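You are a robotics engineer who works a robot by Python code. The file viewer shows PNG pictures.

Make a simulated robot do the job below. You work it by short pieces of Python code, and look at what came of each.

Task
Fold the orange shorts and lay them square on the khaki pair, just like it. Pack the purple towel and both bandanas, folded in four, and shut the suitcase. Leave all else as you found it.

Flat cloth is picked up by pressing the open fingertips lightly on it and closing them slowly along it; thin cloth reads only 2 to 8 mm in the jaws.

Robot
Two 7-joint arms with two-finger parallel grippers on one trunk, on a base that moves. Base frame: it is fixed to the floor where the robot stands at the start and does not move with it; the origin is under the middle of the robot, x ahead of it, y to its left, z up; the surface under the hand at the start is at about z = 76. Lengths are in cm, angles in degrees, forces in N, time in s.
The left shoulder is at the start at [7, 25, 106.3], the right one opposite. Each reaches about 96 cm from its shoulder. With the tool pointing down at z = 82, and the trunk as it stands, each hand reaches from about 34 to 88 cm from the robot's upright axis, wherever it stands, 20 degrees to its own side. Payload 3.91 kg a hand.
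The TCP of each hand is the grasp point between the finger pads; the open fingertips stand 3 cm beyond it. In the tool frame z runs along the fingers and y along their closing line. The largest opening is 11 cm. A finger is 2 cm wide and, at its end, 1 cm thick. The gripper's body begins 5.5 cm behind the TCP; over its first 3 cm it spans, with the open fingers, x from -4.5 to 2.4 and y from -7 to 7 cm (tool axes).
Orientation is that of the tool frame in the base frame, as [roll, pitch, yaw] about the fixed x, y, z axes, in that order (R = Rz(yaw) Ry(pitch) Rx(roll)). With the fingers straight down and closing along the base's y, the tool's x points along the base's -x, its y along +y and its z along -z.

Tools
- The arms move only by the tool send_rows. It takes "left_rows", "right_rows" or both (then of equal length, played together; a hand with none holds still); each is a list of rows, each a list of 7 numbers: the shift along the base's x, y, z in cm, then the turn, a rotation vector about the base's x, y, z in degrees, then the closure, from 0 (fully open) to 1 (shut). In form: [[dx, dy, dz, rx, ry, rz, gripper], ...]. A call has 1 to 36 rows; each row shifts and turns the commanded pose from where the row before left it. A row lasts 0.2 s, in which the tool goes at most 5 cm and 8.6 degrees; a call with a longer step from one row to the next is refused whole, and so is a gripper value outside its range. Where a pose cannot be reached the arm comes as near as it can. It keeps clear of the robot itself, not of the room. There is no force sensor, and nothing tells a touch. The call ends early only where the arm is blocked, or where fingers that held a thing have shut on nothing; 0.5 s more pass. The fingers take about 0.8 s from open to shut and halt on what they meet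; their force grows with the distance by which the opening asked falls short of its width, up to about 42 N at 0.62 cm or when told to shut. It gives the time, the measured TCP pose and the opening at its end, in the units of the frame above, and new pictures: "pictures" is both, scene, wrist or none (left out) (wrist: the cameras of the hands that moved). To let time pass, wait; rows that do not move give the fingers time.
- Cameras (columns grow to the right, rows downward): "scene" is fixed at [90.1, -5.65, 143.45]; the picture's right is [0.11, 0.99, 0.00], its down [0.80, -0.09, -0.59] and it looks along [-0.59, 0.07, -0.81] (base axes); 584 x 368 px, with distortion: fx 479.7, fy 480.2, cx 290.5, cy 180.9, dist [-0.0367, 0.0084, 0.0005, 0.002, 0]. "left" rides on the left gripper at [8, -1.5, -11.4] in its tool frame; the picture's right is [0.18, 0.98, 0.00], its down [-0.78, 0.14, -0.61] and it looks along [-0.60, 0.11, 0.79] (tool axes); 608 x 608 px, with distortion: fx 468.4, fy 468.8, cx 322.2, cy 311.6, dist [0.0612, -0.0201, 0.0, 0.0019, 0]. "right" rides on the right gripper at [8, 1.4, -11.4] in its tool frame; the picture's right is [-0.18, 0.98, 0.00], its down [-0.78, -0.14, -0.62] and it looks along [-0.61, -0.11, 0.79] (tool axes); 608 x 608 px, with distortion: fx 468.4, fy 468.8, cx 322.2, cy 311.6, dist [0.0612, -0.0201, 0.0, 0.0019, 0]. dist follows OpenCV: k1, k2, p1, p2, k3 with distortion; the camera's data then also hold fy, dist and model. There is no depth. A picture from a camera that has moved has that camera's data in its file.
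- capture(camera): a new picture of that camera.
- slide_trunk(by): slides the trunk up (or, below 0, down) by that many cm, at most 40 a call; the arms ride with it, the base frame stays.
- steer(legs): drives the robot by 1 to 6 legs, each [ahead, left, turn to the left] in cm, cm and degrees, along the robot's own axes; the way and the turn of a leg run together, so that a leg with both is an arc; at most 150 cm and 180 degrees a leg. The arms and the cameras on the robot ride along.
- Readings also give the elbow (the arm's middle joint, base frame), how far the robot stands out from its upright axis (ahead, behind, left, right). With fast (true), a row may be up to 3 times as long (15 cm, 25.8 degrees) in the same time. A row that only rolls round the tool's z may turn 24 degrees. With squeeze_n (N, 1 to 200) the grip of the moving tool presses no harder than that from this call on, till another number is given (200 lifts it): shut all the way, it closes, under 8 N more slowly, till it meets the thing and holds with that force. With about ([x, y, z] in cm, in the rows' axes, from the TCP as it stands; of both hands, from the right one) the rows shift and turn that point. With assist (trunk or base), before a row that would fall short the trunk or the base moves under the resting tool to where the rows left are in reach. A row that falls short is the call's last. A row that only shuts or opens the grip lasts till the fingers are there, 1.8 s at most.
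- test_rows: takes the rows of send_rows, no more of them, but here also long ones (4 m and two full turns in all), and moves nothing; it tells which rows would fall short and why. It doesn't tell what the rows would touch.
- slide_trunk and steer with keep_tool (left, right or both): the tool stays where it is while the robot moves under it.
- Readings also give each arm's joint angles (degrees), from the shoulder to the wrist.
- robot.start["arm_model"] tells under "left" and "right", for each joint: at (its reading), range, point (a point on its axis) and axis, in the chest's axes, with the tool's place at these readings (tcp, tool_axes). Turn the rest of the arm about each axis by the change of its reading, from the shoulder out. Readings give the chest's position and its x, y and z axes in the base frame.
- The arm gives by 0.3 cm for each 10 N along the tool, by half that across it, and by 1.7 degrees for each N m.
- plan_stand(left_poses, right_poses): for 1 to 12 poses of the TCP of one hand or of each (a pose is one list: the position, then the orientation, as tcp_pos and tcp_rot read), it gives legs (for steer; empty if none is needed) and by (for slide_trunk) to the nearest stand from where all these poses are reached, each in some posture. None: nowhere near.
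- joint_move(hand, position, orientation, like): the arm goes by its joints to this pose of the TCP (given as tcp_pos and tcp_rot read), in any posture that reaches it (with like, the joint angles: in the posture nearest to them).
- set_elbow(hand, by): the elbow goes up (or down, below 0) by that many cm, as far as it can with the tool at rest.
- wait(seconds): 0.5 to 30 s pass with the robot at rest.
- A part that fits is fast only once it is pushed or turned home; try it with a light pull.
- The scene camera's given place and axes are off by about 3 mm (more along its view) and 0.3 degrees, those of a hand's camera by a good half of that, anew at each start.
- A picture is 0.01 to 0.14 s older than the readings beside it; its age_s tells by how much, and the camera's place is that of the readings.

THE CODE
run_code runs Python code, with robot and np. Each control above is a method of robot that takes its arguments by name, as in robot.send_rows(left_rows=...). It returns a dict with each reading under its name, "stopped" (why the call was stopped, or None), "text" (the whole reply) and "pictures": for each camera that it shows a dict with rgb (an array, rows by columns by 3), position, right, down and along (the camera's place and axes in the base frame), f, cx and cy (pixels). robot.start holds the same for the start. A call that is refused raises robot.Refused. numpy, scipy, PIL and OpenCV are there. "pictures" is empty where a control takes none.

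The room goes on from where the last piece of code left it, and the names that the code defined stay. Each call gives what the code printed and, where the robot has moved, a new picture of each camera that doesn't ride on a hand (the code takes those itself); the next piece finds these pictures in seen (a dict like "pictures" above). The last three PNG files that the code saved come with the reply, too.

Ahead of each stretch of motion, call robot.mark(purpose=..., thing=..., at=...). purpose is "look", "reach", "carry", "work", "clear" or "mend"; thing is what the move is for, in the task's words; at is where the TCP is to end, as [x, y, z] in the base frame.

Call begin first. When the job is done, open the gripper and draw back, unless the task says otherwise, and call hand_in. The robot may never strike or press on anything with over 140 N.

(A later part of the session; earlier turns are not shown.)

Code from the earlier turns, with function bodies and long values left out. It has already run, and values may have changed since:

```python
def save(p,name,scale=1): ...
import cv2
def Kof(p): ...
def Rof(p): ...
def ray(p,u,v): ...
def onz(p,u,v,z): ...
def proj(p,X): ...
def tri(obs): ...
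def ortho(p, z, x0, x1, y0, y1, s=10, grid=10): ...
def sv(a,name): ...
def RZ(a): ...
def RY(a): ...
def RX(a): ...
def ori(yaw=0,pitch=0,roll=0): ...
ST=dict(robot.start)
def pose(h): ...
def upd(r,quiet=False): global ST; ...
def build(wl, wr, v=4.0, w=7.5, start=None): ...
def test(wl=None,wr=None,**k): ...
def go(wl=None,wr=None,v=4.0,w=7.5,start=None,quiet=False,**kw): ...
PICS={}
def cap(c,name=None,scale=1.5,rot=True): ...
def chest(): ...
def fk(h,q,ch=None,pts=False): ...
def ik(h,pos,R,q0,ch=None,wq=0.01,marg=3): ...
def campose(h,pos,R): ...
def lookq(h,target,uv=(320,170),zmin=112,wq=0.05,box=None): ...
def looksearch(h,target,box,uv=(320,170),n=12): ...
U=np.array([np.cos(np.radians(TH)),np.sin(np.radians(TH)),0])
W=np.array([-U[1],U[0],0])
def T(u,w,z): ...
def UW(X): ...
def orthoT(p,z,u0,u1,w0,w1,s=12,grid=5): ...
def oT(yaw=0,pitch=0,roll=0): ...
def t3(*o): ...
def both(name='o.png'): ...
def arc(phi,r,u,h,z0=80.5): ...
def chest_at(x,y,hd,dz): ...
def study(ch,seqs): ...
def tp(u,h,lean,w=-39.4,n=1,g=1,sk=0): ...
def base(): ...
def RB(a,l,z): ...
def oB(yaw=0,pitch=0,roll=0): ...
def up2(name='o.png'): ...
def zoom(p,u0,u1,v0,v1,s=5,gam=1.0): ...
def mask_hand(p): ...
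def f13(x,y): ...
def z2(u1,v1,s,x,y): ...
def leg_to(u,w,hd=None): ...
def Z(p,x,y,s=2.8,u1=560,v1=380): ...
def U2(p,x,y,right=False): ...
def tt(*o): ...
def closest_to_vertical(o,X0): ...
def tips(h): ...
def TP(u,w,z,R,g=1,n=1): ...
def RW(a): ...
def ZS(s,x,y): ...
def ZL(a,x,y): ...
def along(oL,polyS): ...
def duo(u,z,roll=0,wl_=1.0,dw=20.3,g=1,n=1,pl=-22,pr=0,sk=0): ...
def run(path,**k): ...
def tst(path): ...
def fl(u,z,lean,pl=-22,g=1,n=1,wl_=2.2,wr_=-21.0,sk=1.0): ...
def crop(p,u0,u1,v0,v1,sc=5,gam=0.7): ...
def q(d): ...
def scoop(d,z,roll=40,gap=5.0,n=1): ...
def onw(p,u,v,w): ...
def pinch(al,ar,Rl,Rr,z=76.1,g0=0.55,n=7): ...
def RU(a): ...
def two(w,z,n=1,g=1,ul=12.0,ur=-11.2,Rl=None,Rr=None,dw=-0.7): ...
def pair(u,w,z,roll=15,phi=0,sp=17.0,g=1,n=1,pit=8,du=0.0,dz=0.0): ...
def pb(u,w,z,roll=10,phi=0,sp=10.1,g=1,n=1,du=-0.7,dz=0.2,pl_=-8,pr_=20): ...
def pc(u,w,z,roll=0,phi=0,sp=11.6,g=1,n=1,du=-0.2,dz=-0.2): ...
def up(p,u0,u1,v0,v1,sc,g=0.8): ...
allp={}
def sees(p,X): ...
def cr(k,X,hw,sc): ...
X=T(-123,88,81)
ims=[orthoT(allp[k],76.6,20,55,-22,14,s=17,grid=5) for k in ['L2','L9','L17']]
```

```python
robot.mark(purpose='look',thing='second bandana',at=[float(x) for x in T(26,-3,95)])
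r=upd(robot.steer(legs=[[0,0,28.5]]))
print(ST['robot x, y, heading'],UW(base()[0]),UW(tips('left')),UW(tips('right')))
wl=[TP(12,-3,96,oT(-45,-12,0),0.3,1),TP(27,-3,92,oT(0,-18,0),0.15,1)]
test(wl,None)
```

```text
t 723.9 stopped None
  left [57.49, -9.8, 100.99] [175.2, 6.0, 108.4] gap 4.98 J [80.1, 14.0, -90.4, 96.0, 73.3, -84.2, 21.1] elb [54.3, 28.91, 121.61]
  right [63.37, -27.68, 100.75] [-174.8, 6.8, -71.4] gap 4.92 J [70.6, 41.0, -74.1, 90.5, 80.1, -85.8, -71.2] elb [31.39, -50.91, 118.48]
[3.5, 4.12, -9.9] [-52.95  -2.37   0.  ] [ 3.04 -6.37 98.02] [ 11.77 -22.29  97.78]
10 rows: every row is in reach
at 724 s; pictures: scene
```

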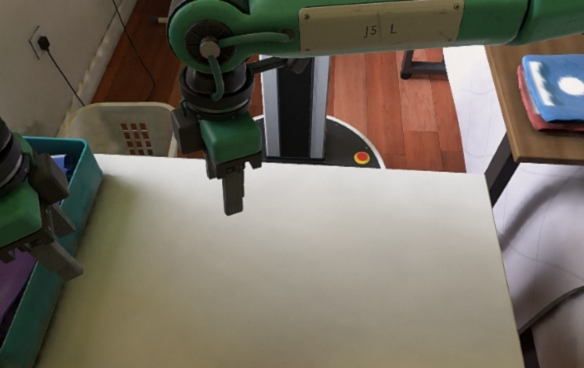

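```python
go(wl,None)
p=cap('left','L31',1.5)
sv(orthoT(p,76.5,22,54,-20,12,s=30,grid=2),'o.png')
```

```text
t 727.0 stopped None
  left [81.08, -10.9, 94.9] [-179.9, 18.0, 169.5] gap 9.39 J [75.3, 0.7, -85.8, 46.5, 62.9, -70.2, 48.8] elb [52.71, 19.71, 118.51]
  right [63.37, -27.65, 100.75] [-174.8, 6.8, -71.4] gap 4.92 J [70.6, 41.0, -74.1, 90.6, 80.0, -85.7, -71.2] elb [31.3, -50.9, 118.49]
at 727 s; pictures: scene, L31.png, o.png
```

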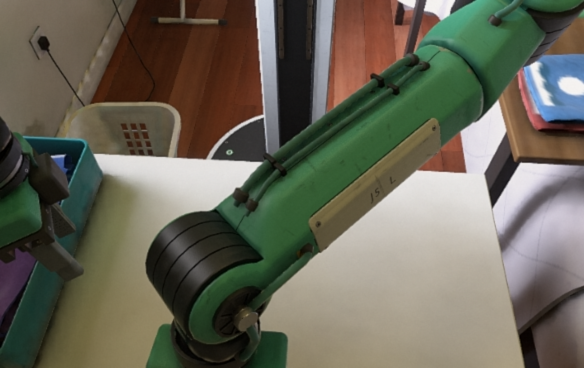

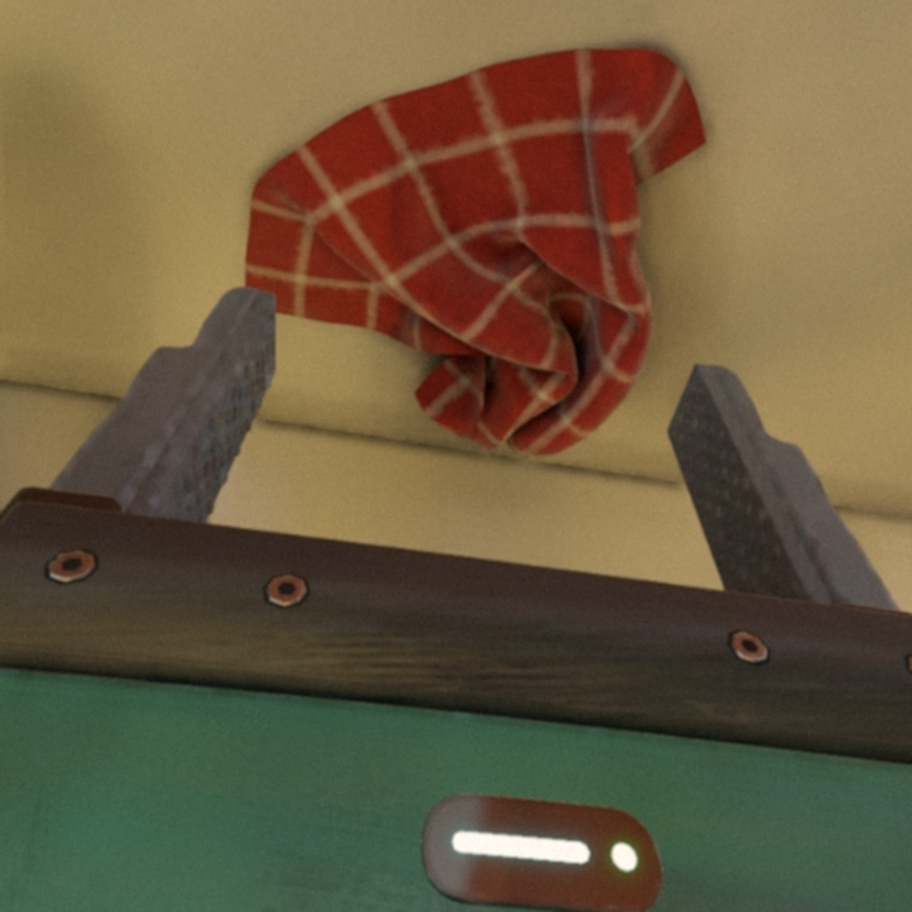

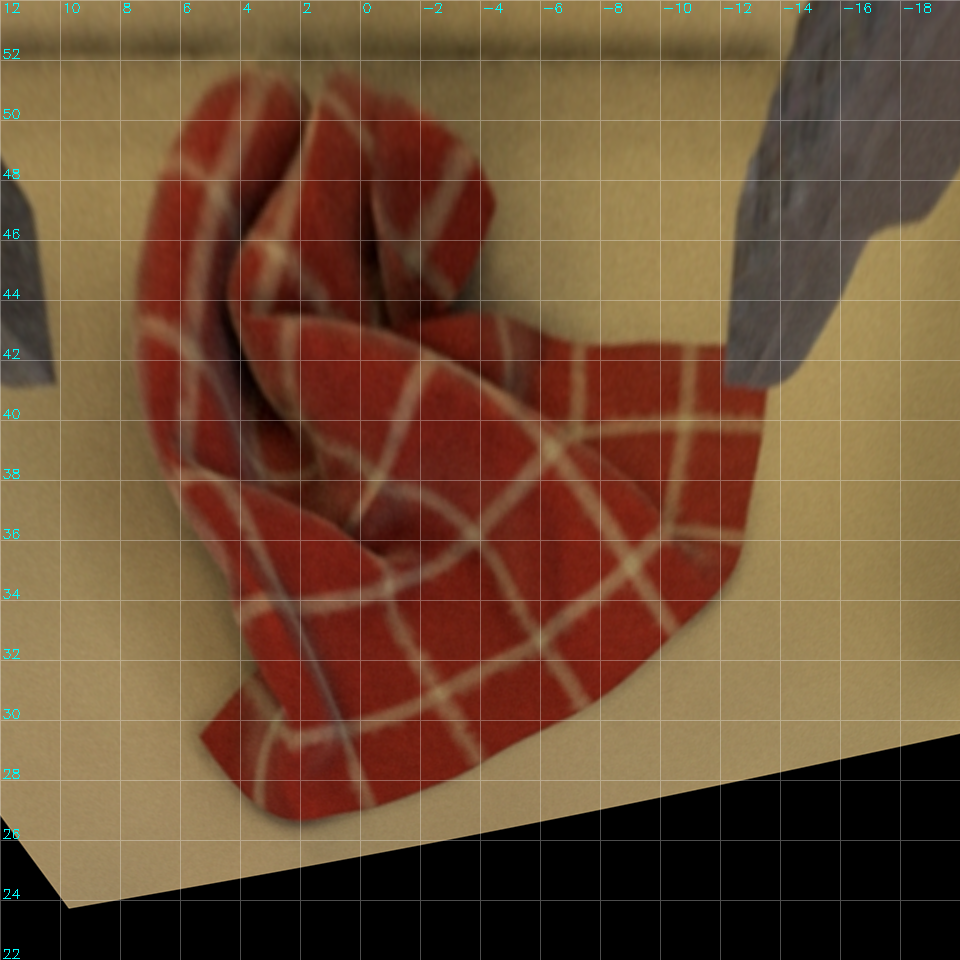

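```python
ims=[orthoT(PICS[k],82.3,-16,4,-54,-32,s=30,grid=2) for k in ['L30','R30']]
sv(np.hstack(ims),'o.png')
ims=[orthoT(allp[k],80.3,-134,-112,72,102,s=28,grid=2) for k in ['L21','R18']]
sv(np.hstack(ims),'o2.png')
```

```text
at 727 s; pictures: o.png, o2.png
```

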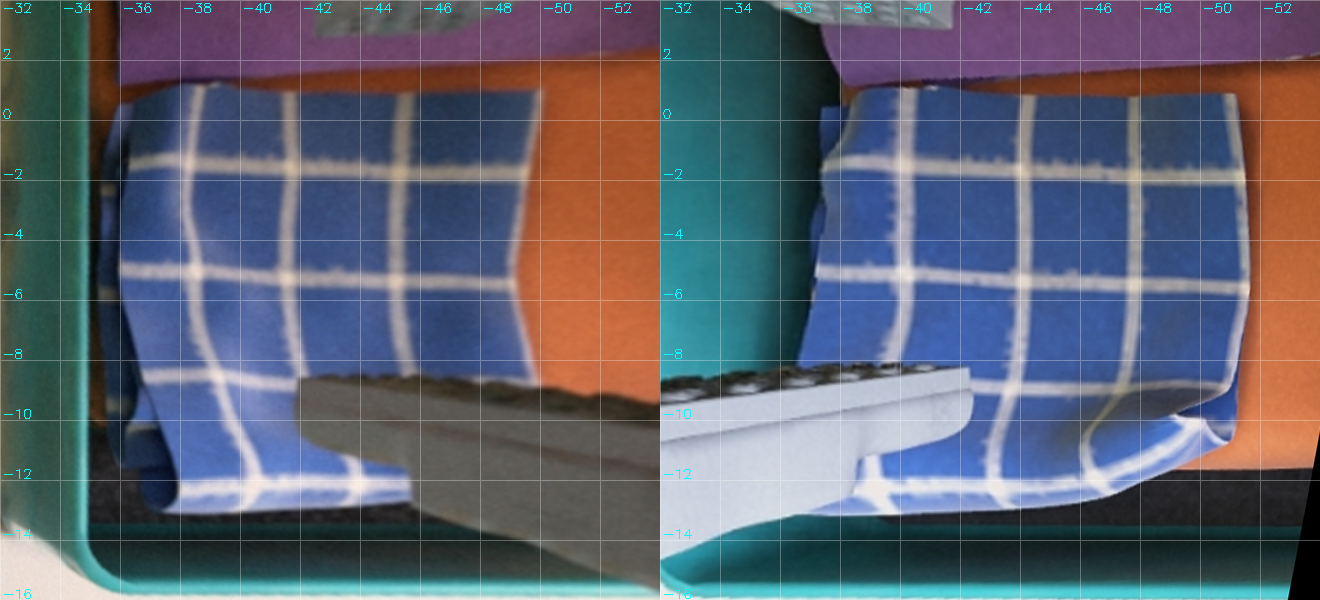

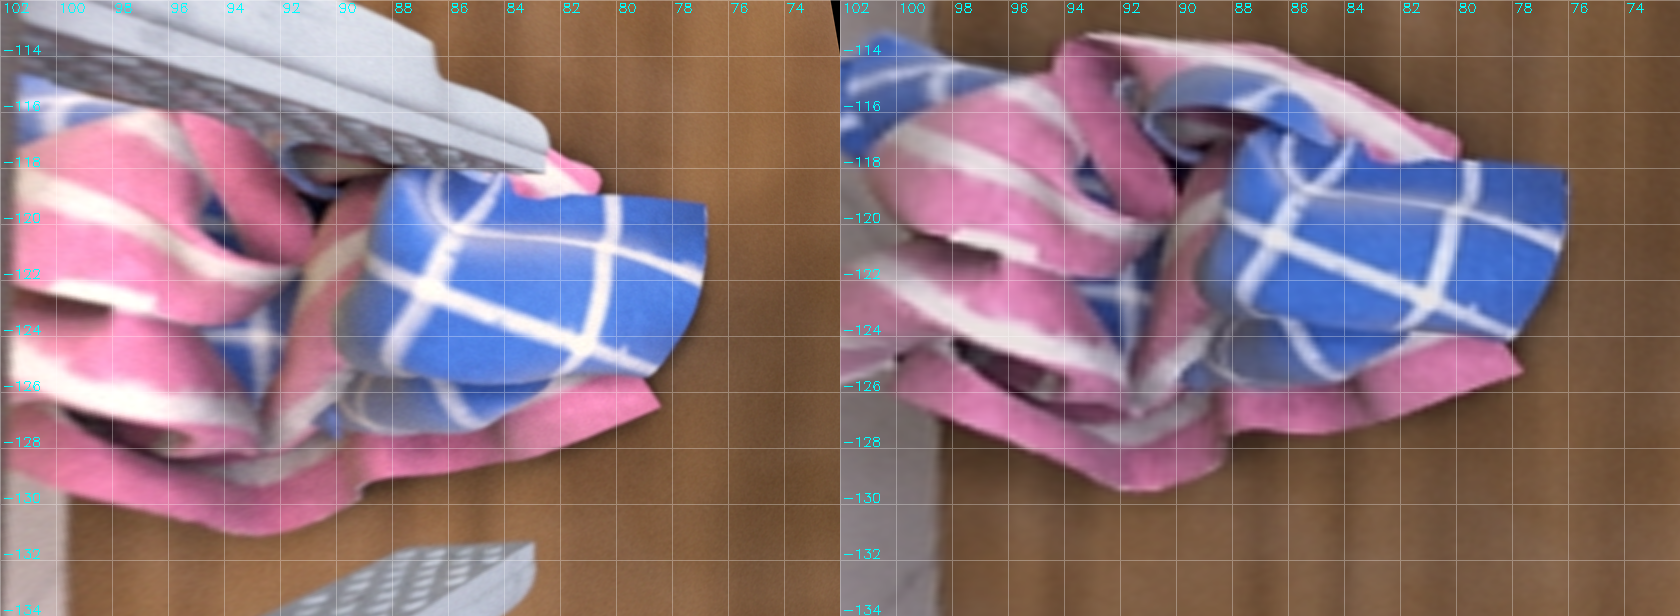

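```python
ims=[orthoT(allp[k],76.6,-16,18,-14,14,s=22,grid=2) for k in ['g:l0','g:b0']]
sv(np.hstack(ims),'o.png')
sv(np.hstack([allp['g:l0']['rgb'],allp['g:b0']['rgb']]),'o2.png')
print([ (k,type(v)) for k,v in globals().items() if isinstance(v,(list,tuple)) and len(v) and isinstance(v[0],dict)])
```

```text
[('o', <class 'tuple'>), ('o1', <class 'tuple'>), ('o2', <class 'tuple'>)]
at 727 s; pictures: o.png, o2.png
```

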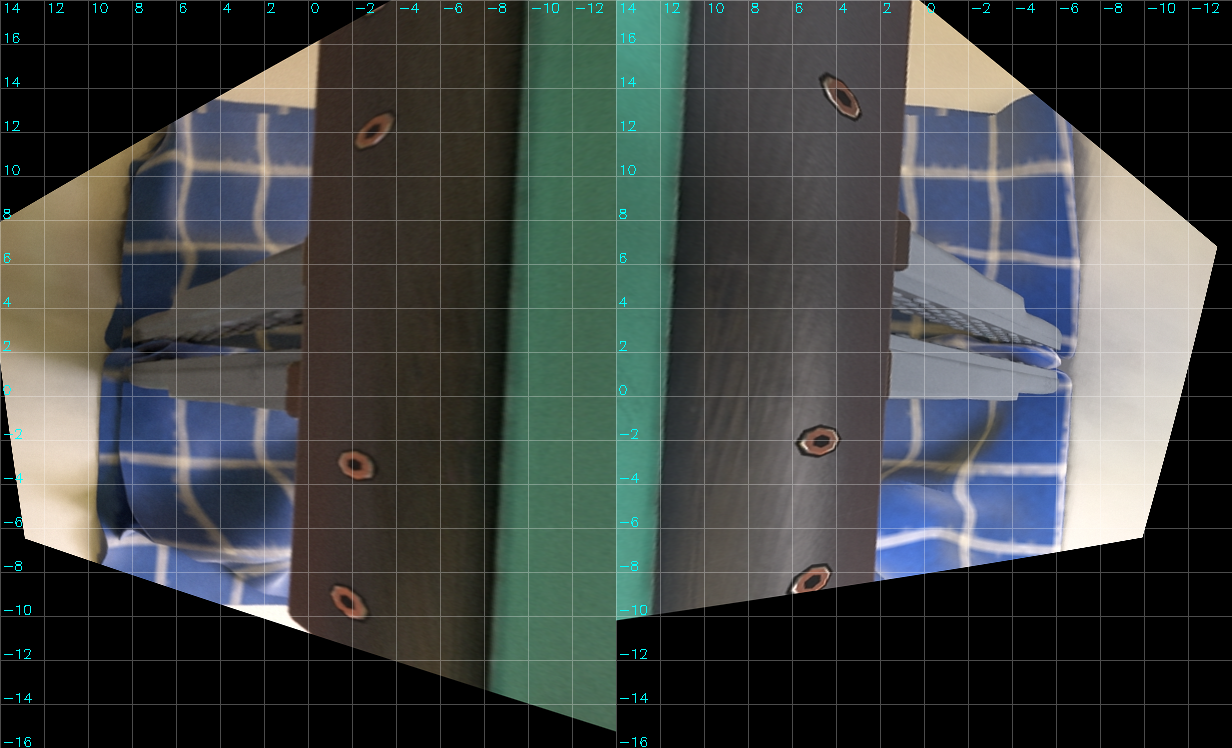

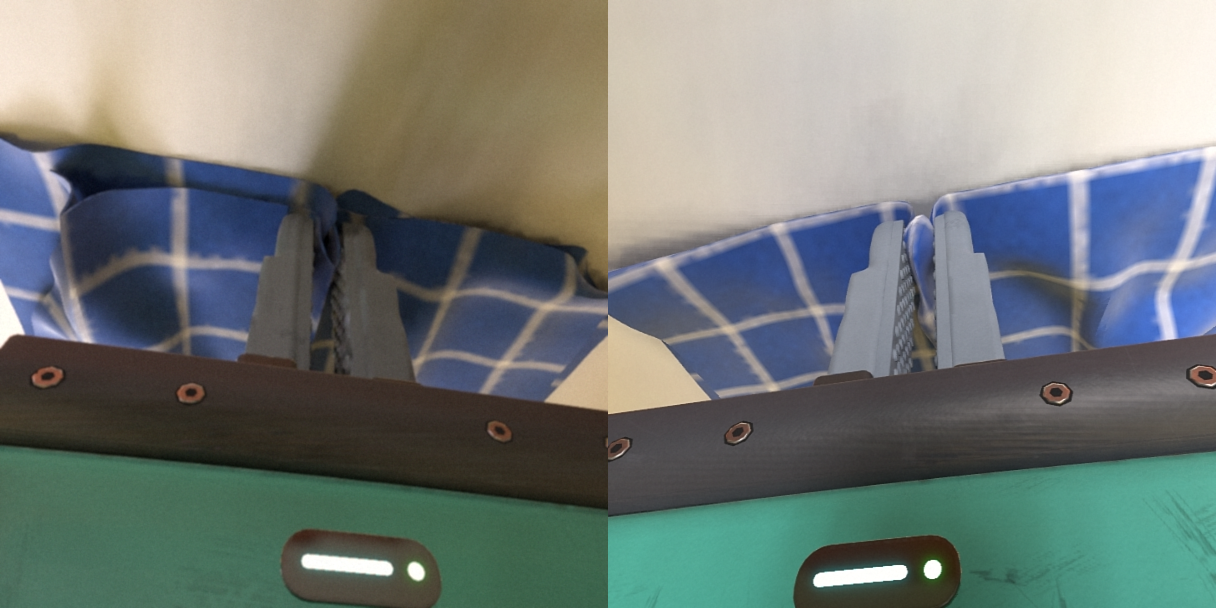

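```python
a=cr('L20',T(-120,58,84),200,800); b=cr('R20',T(-120,58,84),200,800)
sv(np.hstack([a,b]),'o.png')
sv(crop(allp['R18'],100,400,0,210,sc=4,gam=1.0),'o2.png')
sv(orthoT(PICS['S30'],82.5,-18,6,-52,-30,s=30,grid=2),'o3.png')
```

```text
at 727 s; pictures: o.png, o2.png, o3.png
```

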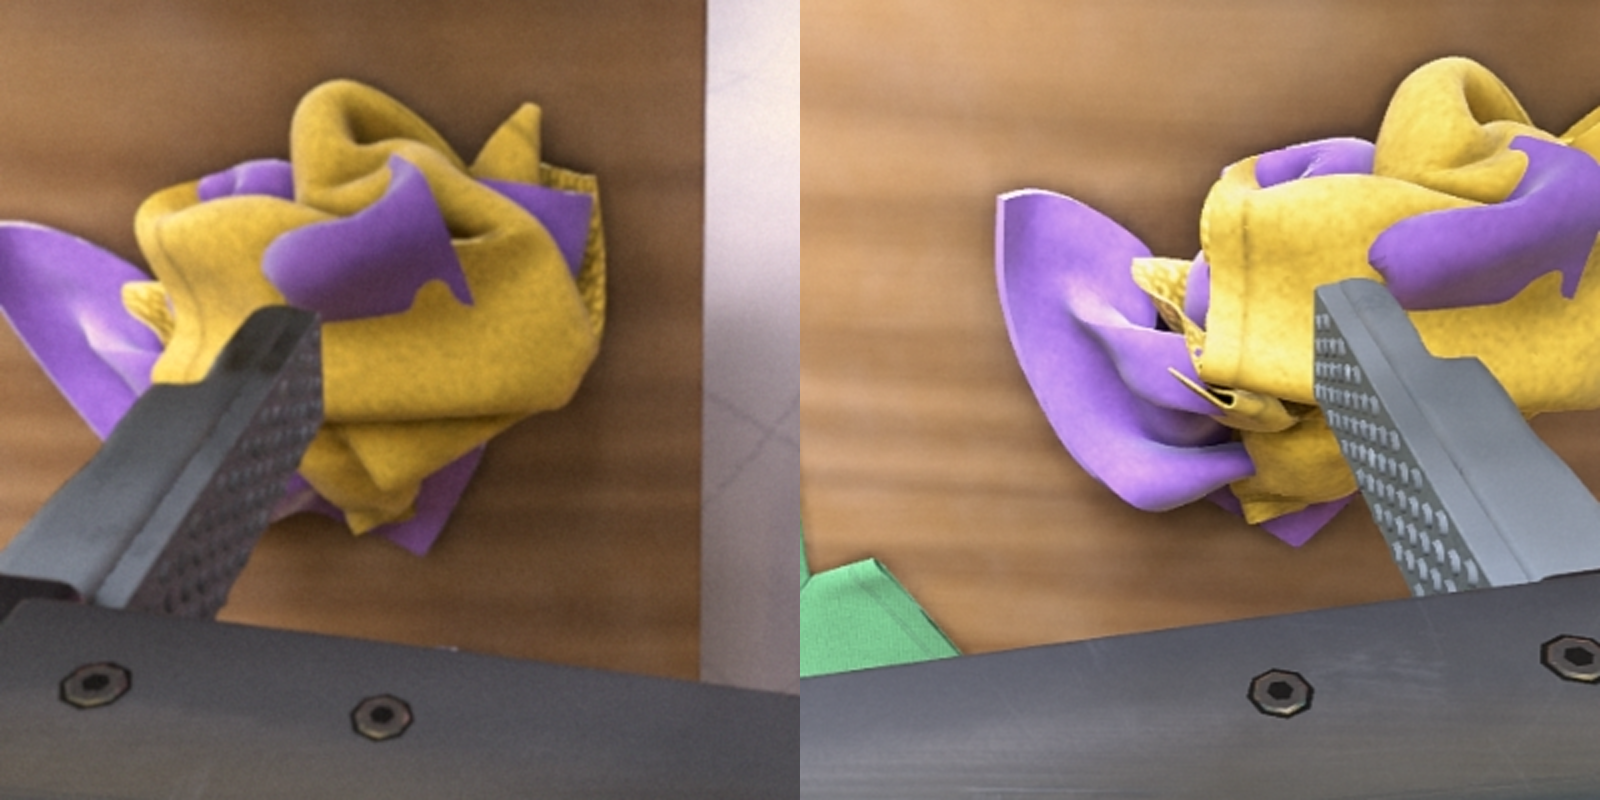

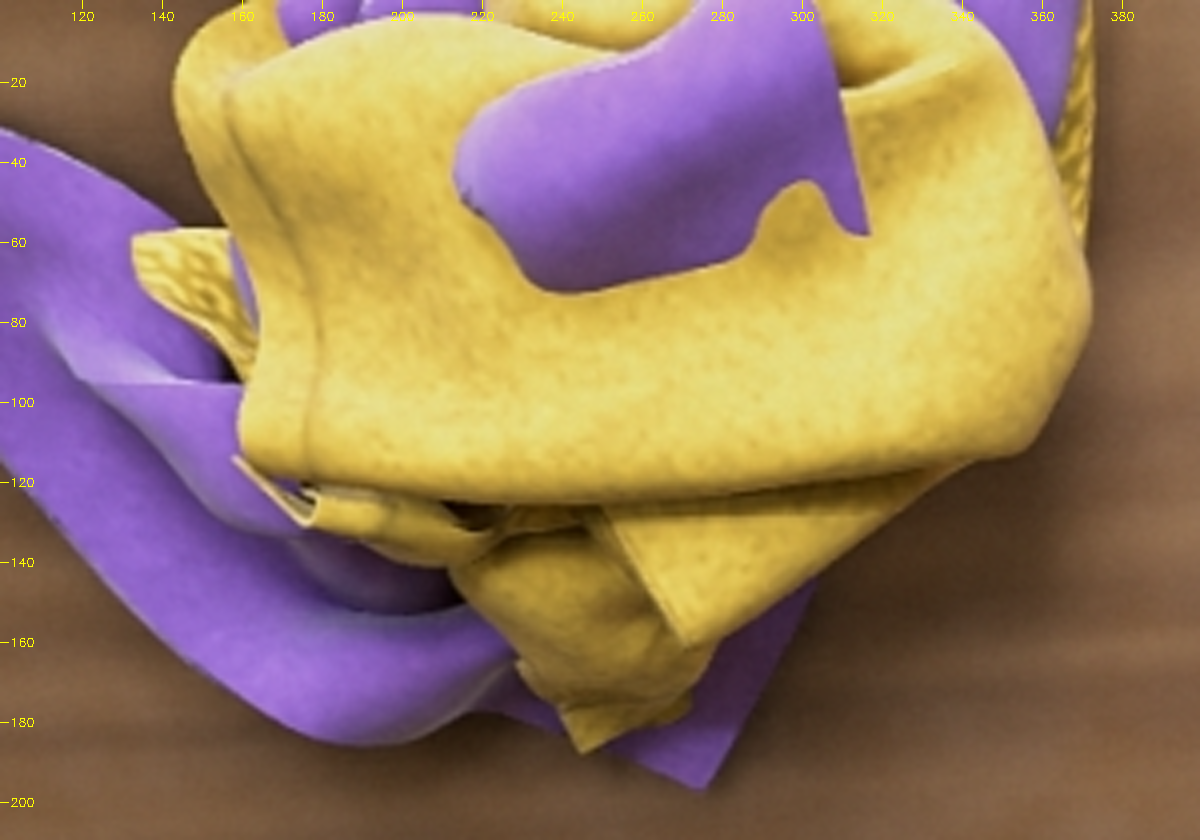

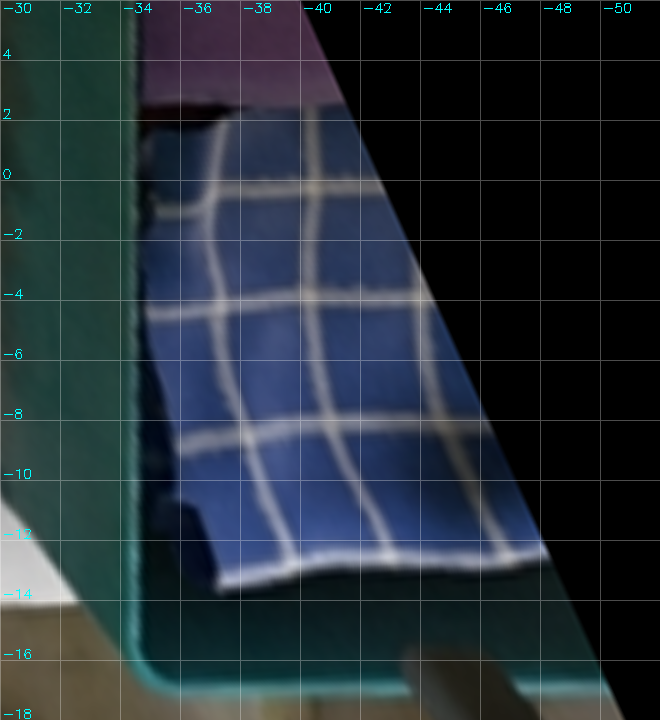

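```python
def hp(p,u0,u1,v0,v1,sc=6,k=7):
    im=p['rgb'][v0:v1,u0:u1].astype(np.float32).sum(2)
    lo=cv2.GaussianBlur(im,(0,0),4); d=(cv2.GaussianBlur(im,(0,0),0.7)/lo-1)
    o=np.clip(128+d*255*k,0,255).astype(np.uint8)
    return cv2.resize(o,None,fx=sc,fy=sc,interpolation=cv2.INTER_CUBIC)
a=hp(allp['L21'],200,400,110,370,4); b=hp(PICS['L31'],230,430,20,280,4)
sv(np.hstack([a,b]),'o.png')
ims=[cr(k,T(-123,88,82),60,600) for k in ['R10','R11','L14','L3']]
sv(np.vstack([np.hstack(ims[:2]),np.hstack(ims[2:])]),'o2.png')
```

```text
at 727 s; pictures: o.png, o2.png
```

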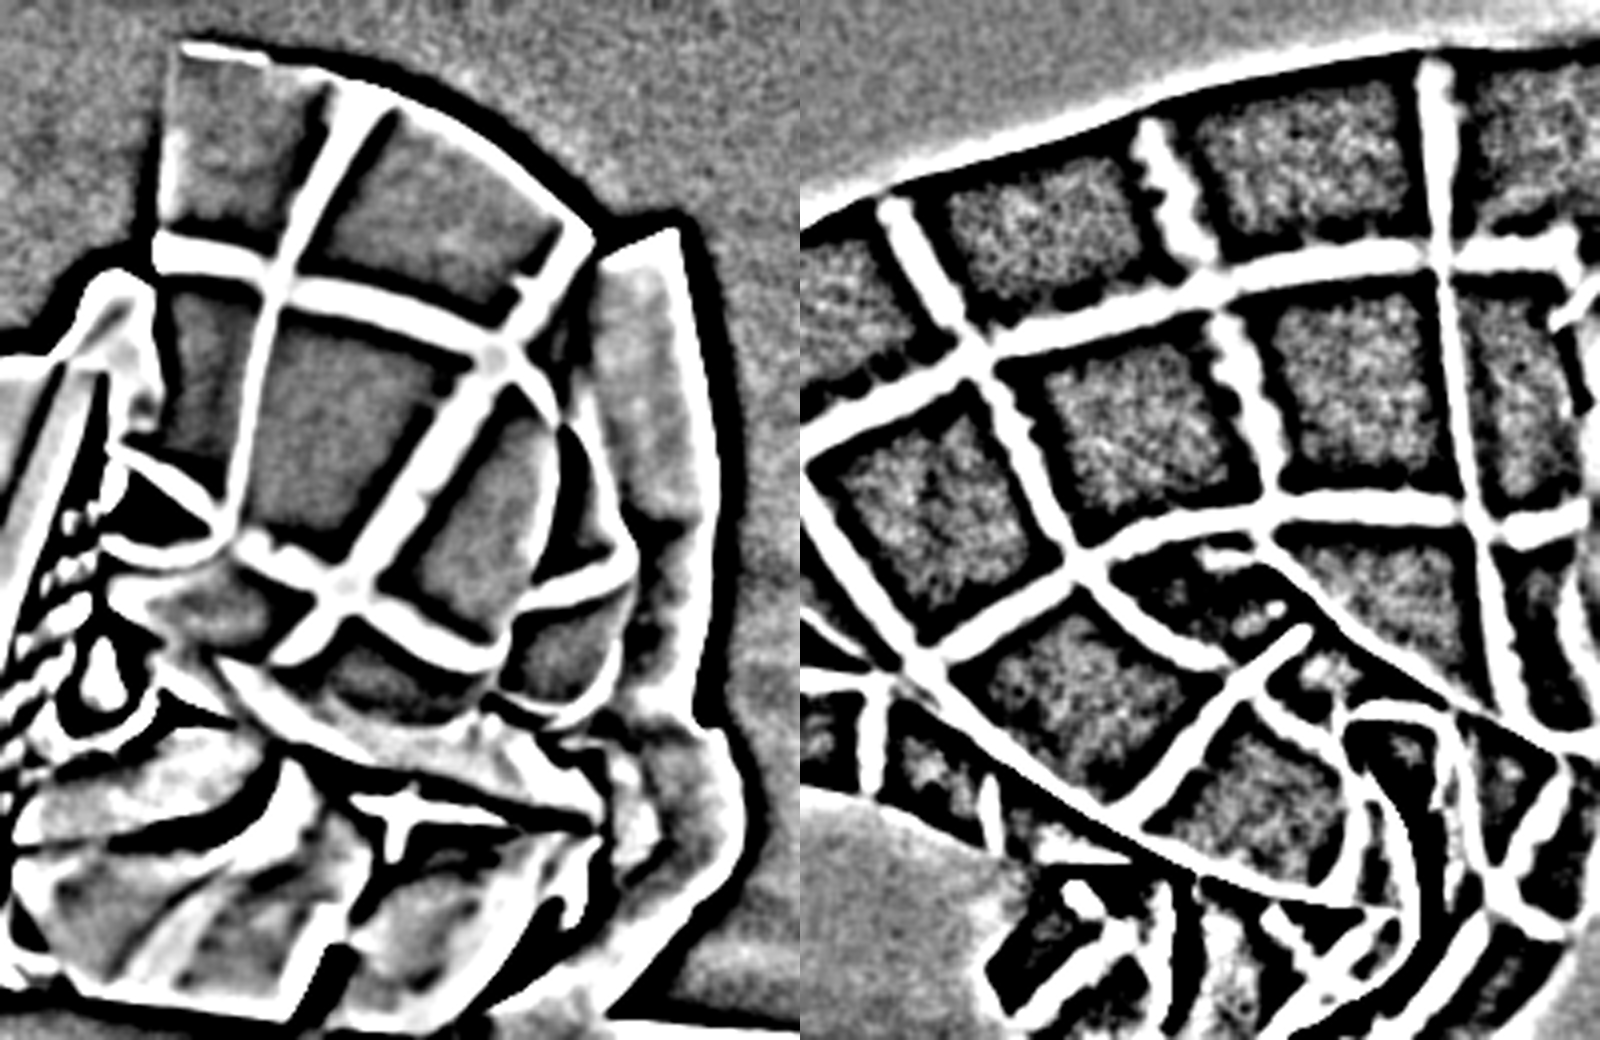

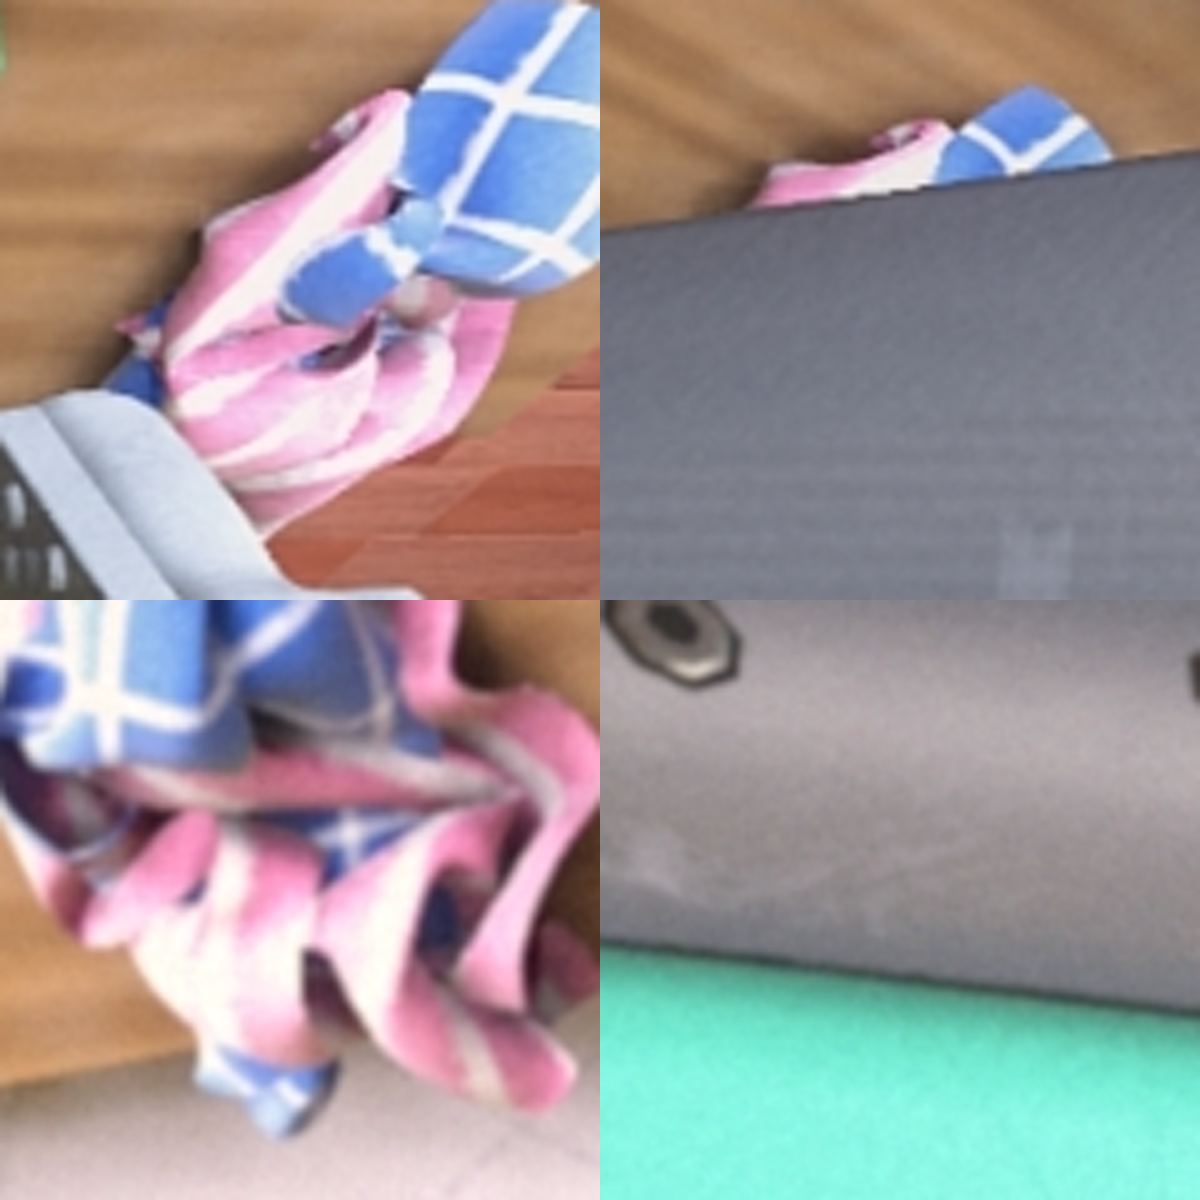

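```python
robot.mark(purpose='reach',thing='red bandana',at=[float(x) for x in T(28,8,91)])
wl=[TP(29,9,88.5,oT(-35,-15,0),0.15,1)]
r=test(wl,None)
if 'short' not in r['text']:
    go(wl,None)
    p=cap('left','L32',1.6)
    save(PICS['L31'],'L31.png',1.6)
```

```text
5 rows: every row is in reach
t 728.5 stopped None
  left [85.66, 0.99, 91.44] [180.0, 15.1, 134.2] gap 9.39 J [72.6, 11.6, -82.1, 43.2, 76.3, -65.2, -4.7] elb [53.2, 27.41, 116.8]
  right [63.42, -27.64, 100.74] [-174.8, 6.8, -71.4] gap 4.92 J [70.6, 41.1, -74.0, 90.6, 80.1, -85.8, -71.1] elb [31.3, -50.9, 118.49]
at 728 s; pictures: scene, L32.png, L31.png
```

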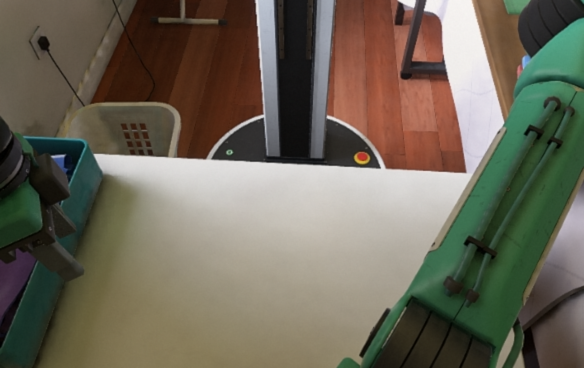

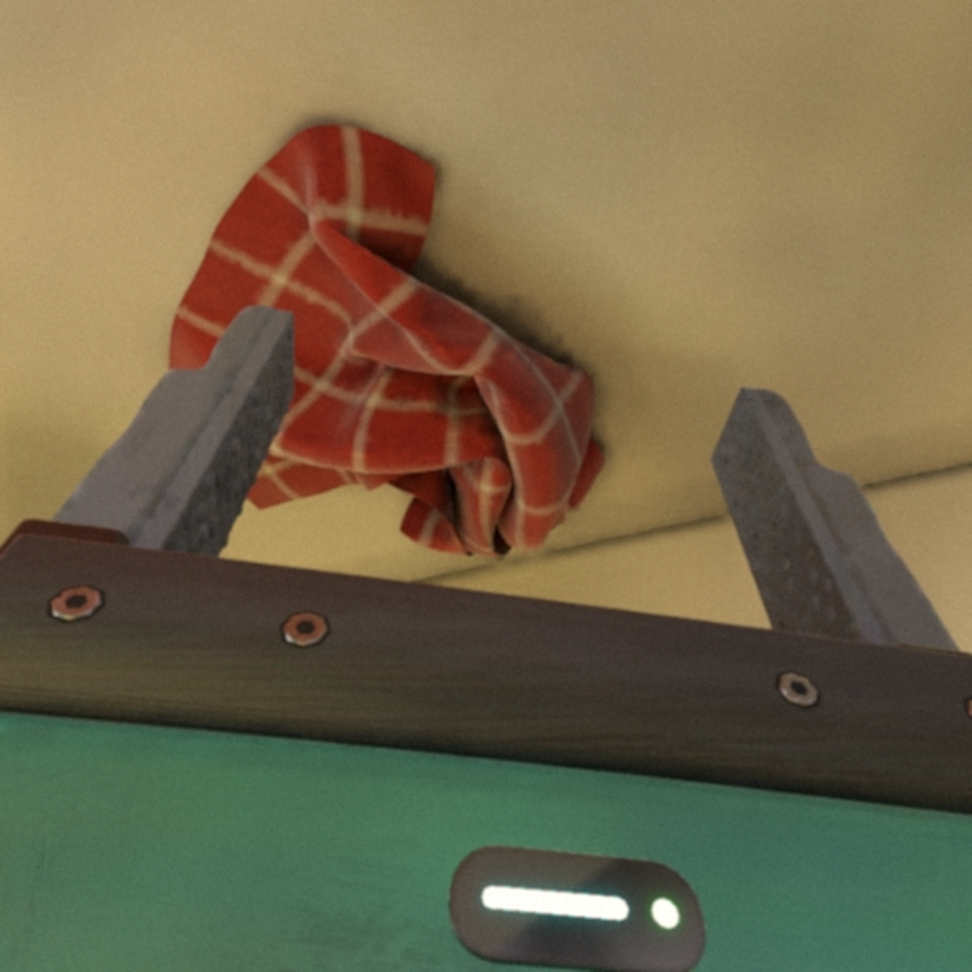

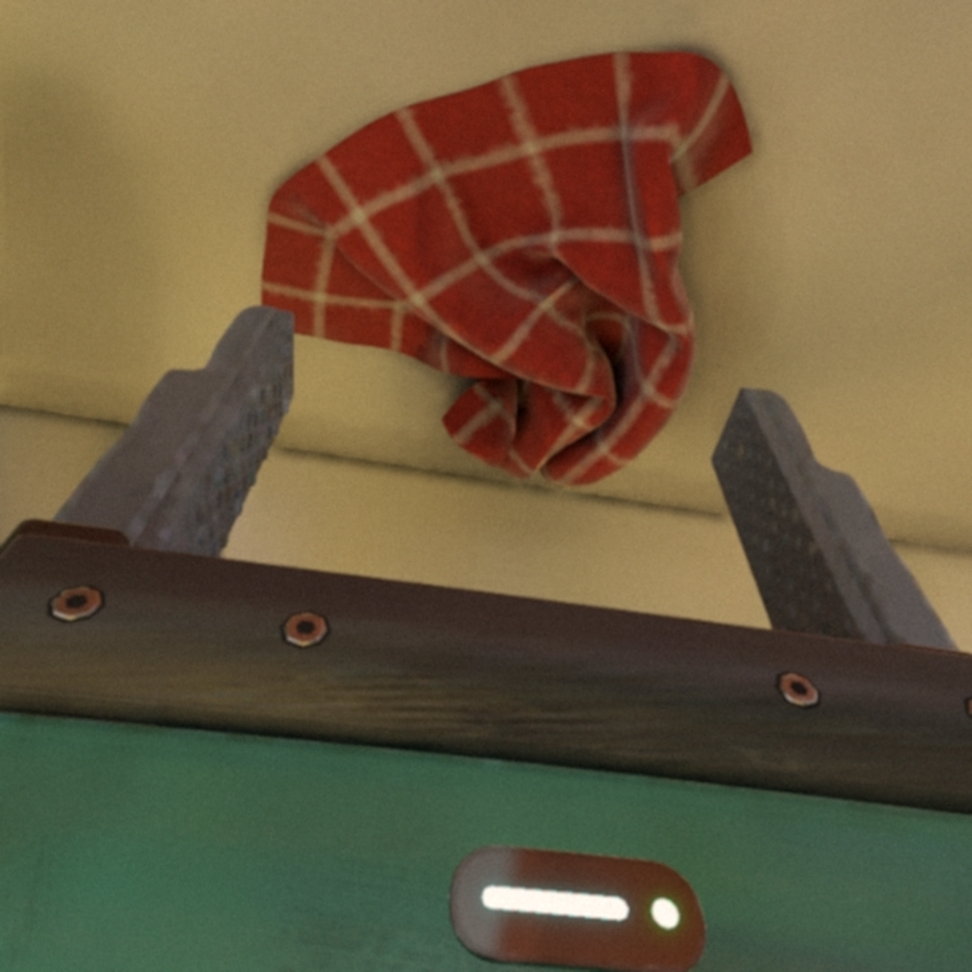

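```python
A,B=PICS['L31'],PICS['L32']
def q(p,x,y,s=1.6): return (p,(x+0.5)/s-0.5,(y+0.5)/s-0.5)
pts={'c1':((751,151),(437,167)),'e1':((725,75),(349,126)),'e2':((622,53),(261,172)),'e3':((506,78),(213,242)),'e4':((402,111),(179,311)),
'x1_2':((626,134),(316,226)),'x1_3':((531,147),(281,280)),'x2_3':((553,238),(352,335)),'x2_4':((481,258),(320,386)),
'd1':((319,337),(295,497)),'c3':((442,421),(401,529)),'x3_5':((497,361),(358,470)),'b2':((681,240),(415,283))}
P={}
for k,(a,b) in pts.items():
    X,e=tt(q(A,*a),q(B,*b)); P[k]=X; print(k,np.round(X,2),np.round(e,2))
for a,b in [('c1','e1'),('e1','e2'),('e2','e3'),('e3','e4'),('e2','x1_2'),('e3','x1_3'),('x1_2','x1_3'),('x1_3','x2_3'),('x2_3','x2_4')]:
    print(a,b,round(float(np.linalg.norm(P[a]-P[b])),2))
sv(orthoT(B,76.5,22,54,-20,12,s=30,grid=2),'o.png')
```

```text
c1 [29.49  5.36 76.37] [0.03 0.03]
e1 [27.21  3.39 76.26] [0.02 0.02]
e2 [27.2  -0.24 76.34] [0.02 0.02]
e3 [28.76 -3.93 76.14] [0.04 0.04]
e4 [30.6  -7.46 76.27] [0.03 0.03]
x1_2 [29.38  0.58 76.99] [0.05 0.05]
x1_3 [31.03 -2.61 76.21] [0. 0.]
x2_3 [33.91 -1.07 77.15] [0.11 0.11]
x2_4 [35.45 -3.83 77.37] [0.01 0.01]
d1 [ 42.38 -10.97  76.49] [0.08 0.08]
c3 [43.54 -4.49 79.53] [0.1 0.1]
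x3_5 [37.54 -2.57 80.9 ] [0.07 0.07]
b2 [31.82  3.44 78.78] [0.12 0.12]
c1 e1 3.01
e1 e2 3.64
e2 e3 4.01
e3 e4 3.99
e2 x1_2 2.42
e3 x1_3 2.62
x1_2 x1_3 3.67
x1_3 x2_3 3.4
x2_3 x2_4 3.16
at 728 s; pictures: o.png
```

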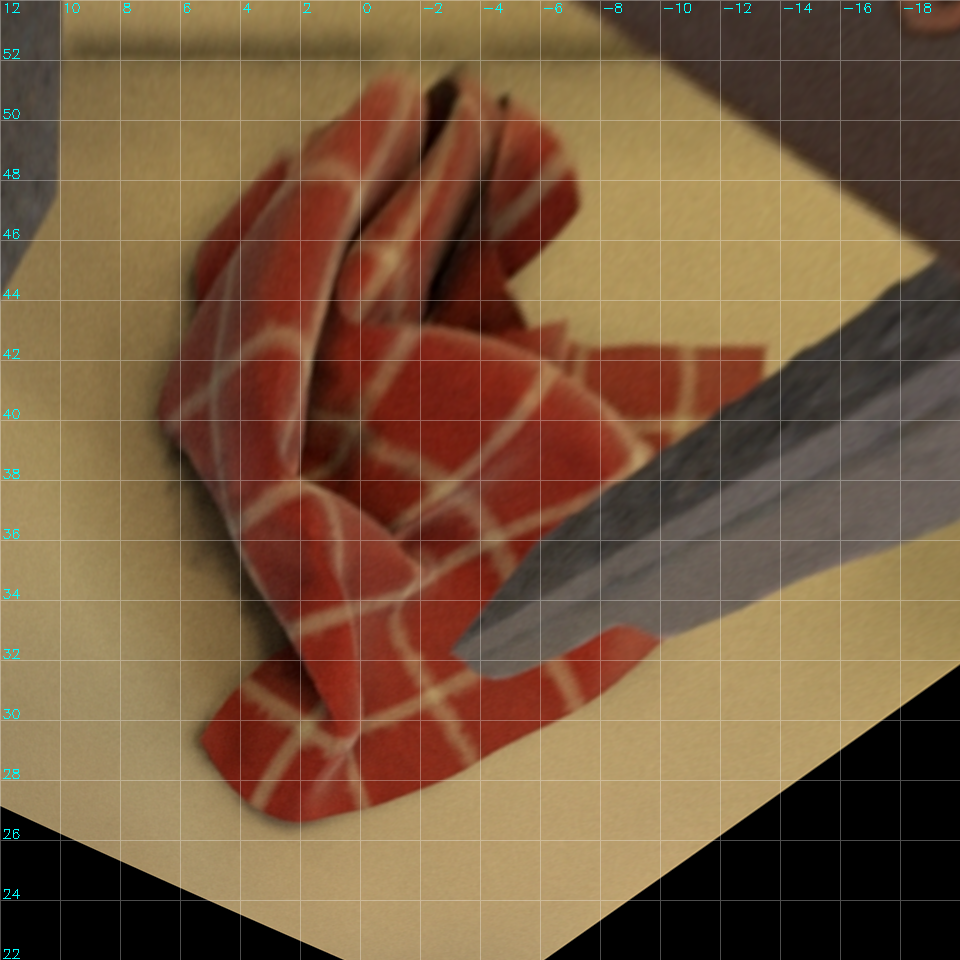

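```python
def P6(wp):
    return [float(x) for x in wp[0]]+[float(x) for x in wp[1].as_euler('xyz',degrees=True)]
for lean in (20,27,35):
    pl=TP(28.8,3.2,76.1,oT(-160,lean-3,0)); pr=TP(41.0,-12.4,75.9,oT(-178,lean,0))
    r=robot.plan_stand(left_poses=[P6(pl)],right_poses=[P6(pr)]); print(lean,r['text'])
print({k:v for k,v in ST.items() if 'stand' in k or 'chest' in k or 'trunk' in k})
am=robot.start['arm_model']
for h in('left','right'):
    print(h,[(j['range']) for j in am[h]['joints']] if isinstance(am[h],dict) and 'joints' in am[h] else am[h])
```

```text
20 legs: [[30.0, 0.0, 0.0]]
by: 0.0
27 legs: [[22.5, 0.0, 0.0]]
by: -10.0
35 legs: [[15.0, 7.5, 0.0]]
by: -20.0
{'trunk travel left (down, up)': [-71.9, 22.1], 'stands out': [86.0, 29.0, 39.0, 58.0], 'chest position': [4.25, 4.31, 128.34], 'chest axes': [[0.985, -0.1724, -0.005], [0.1724, 0.985, 0.0005], [0.0049, -0.0014, 1.0]]}
left {'at': [103.6, 36.23, -89.45, 96.92, 101.91, -96.89, 61.72], 'range': [[-66.0, 170.0], [-23.0, 147.0], [-147.0, 147.0], [2.0, 144.0], [-164.0, 164.0], [-115.0, 115.0], [-172.0, 172.0]], 'point': [[6.59, 17.48, 0.05], [6.59, 25.04, 0.05], [15.99, 32.13, 2.36], [39.07, 47.07, 8.05], [46.36, 37.73, 9.96], [58.26, 15.79, 13.14], [58.3, 15.77, 7.64]], 'axis': [[0.0, -1.0, 0.0004], [-0.2388, 0.0004, 0.9711], [-0.7833, -0.5911, -0.1924], [0.2443, -0.0081, -0.9697], [-0.4731, 0.8719, -0.1264], [-0.8787, -0.4774, -0.0045], [-0.0071, 0.0035, 1.0]], 'slides': [False, False, False, False, False, False, False], 'tcp': [58.4, 15.72, -5.86], 'tool_axes': [[-1.0, -0.0042, -0.0071], [-0.0041, 1.0, -0.0035], [0.0071, -0.0035, -1.0]]}
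right {'at': [85.44, 55.46, -78.49, 127.43, -87.26, 98.07, -107.9], 'range': [[-66.0, 170.0], [-23.0, 147.0], [-147.0, 147.0], [2.0, 144.0], [-164.0, 164.0], [-115.0, 115.0], [-172.0, 172.0]], 'point': [[6.59, -17.4, 0.07], [6.59, -24.96, 0.07], [13.38, -34.84, -0.44], [30.85, -56.8, -1.36], [36.38, -46.28, 0.34], [44.12, -22.58, 3.75], [44.12, -22.61, -1.75]], 'axis': [[0.0, -1.0, 0.0004], [-0.0756, -0.0004, -0.9971], [0.5654, -0.8237, -0.0425], [-0.0899, -0.1128, 0.9895], [0.3075, 0.9419, 0.1353], [-0.9505, 0.3107, -0.0026], [0.0008, -0.0057, -1.0]], 'slides': [False, False, False, False, False, False, False], 'tcp': [44.13, -22.69, -15.25], 'tool_axes': [[-1.0, 0.0035, -0.0008], [0.0035, 1.0, -0.0057], [0.0008, -0.0057, -1.0]]}
at 728 s; pictures: scene
```

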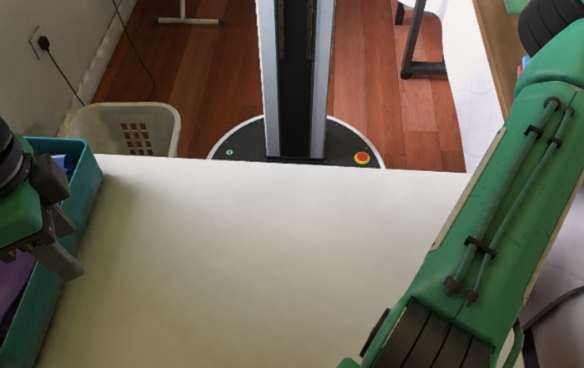

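```python
robot.mark(purpose='reach',thing='red bandana',at=[float(x) for x in T(28.8,3.2,79)])
upd(robot.slide_trunk(by=-19,keep_tool='both'))
upd(robot.steer(legs=[[2.8,-0.3,9.5]],keep_tool='left'))
print(ST['robot x, y, heading'],UW(base()[0]),ST['chest position'],UW(tips('left')),UW(tips('right')))
RLc=oT(-180,27,0); RRc=oT(-178,32,0)
wl=[TP(25,7,87,oT(-95,5,12),0.4,1),TP(27.6,3.6,81.5,RLc,0.6,1)]
wr=[TP(27,-15,92,oT(-200,15,0),0.6,1),TP(39.6,-12.4,81.5,RRc,0.6,1)]
test(wl,wr)
test(wl+[TP(28.8,3.2,76.2,RLc,0.6,1)],wr+[TP(41.3,-12.4,76.0,RRc,0.6,1)])
```

```text
t 731.8 stopped None
  left [85.69, 0.99, 91.58] [-179.9, 15.1, 134.4] gap 9.39 J [86.0, 15.6, -79.0, 52.6, 80.7, -80.2, 0.5] elb [54.7, 29.9, 107.11]
  right [63.41, -27.64, 100.9] [-174.8, 6.9, -71.4] gap 4.92 J [85.9, 39.7, -68.0, 89.7, 91.1, -101.9, -68.1] elb [33.52, -50.61, 107.9]
t 734.1 stopped None
  left [85.63, 0.99, 91.44] [-179.9, 15.0, 134.7] gap 9.39 J [86.4, 2.7, -79.4, 46.5, 80.6, -79.9, -1.9] elb [53.52, 28.5, 107.3]
  right [70.6, -17.93, 100.8] [-174.8, 7.0, -61.9] gap 4.92 J [85.9, 39.7, -68.0, 89.8, 91.1, -101.8, -68.1] elb [44.89, -45.49, 107.82]
[6.35, 3.78, -0.3] [-50.09  -2.18   0.  ] [6.88, 3.81, 109.33] [29.    9.07 88.54] [ 17.03 -11.37  97.83]
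21 rows: every row is in reach
23 rows: every row is in reach
at 734 s; pictures: scene
```

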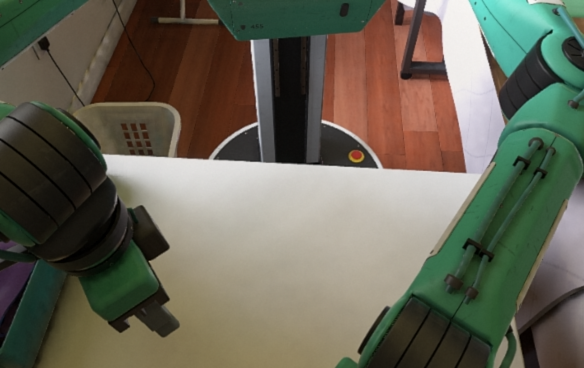

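```python
go(wl,wr)
l=cap('left','L33',1.5); r=cap('right','R33',1.5)
print(UW(tips('left')),UW(tips('right')))
sv(np.hstack([orthoT(l,76.4,22,38,-4,12,s=40,grid=1),orthoT(r,76.15,33,49,-20,-4,s=40,grid=1)]),'o.png')
```

```text
t 739.5 stopped None
  left [82.53, -4.51, 84.2] [179.8, -26.6, -10.6] gap 4.38 J [86.9, 1.8, -97.7, 61.0, 68.9, -64.9, -124.4] elb [53.51, 27.9, 106.79]
  right [91.07, -22.38, 84.1] [-179.9, -32.1, -8.5] gap 4.32 J [78.7, 28.9, -82.0, 62.3, 57.1, -63.9, -133.2] elb [48.31, -38.99, 102.48]
[27.67  3.53 81.52] [ 39.57 -12.41  81.56]
at 740 s; pictures: scene, L33.png, R33.png, o.png
```

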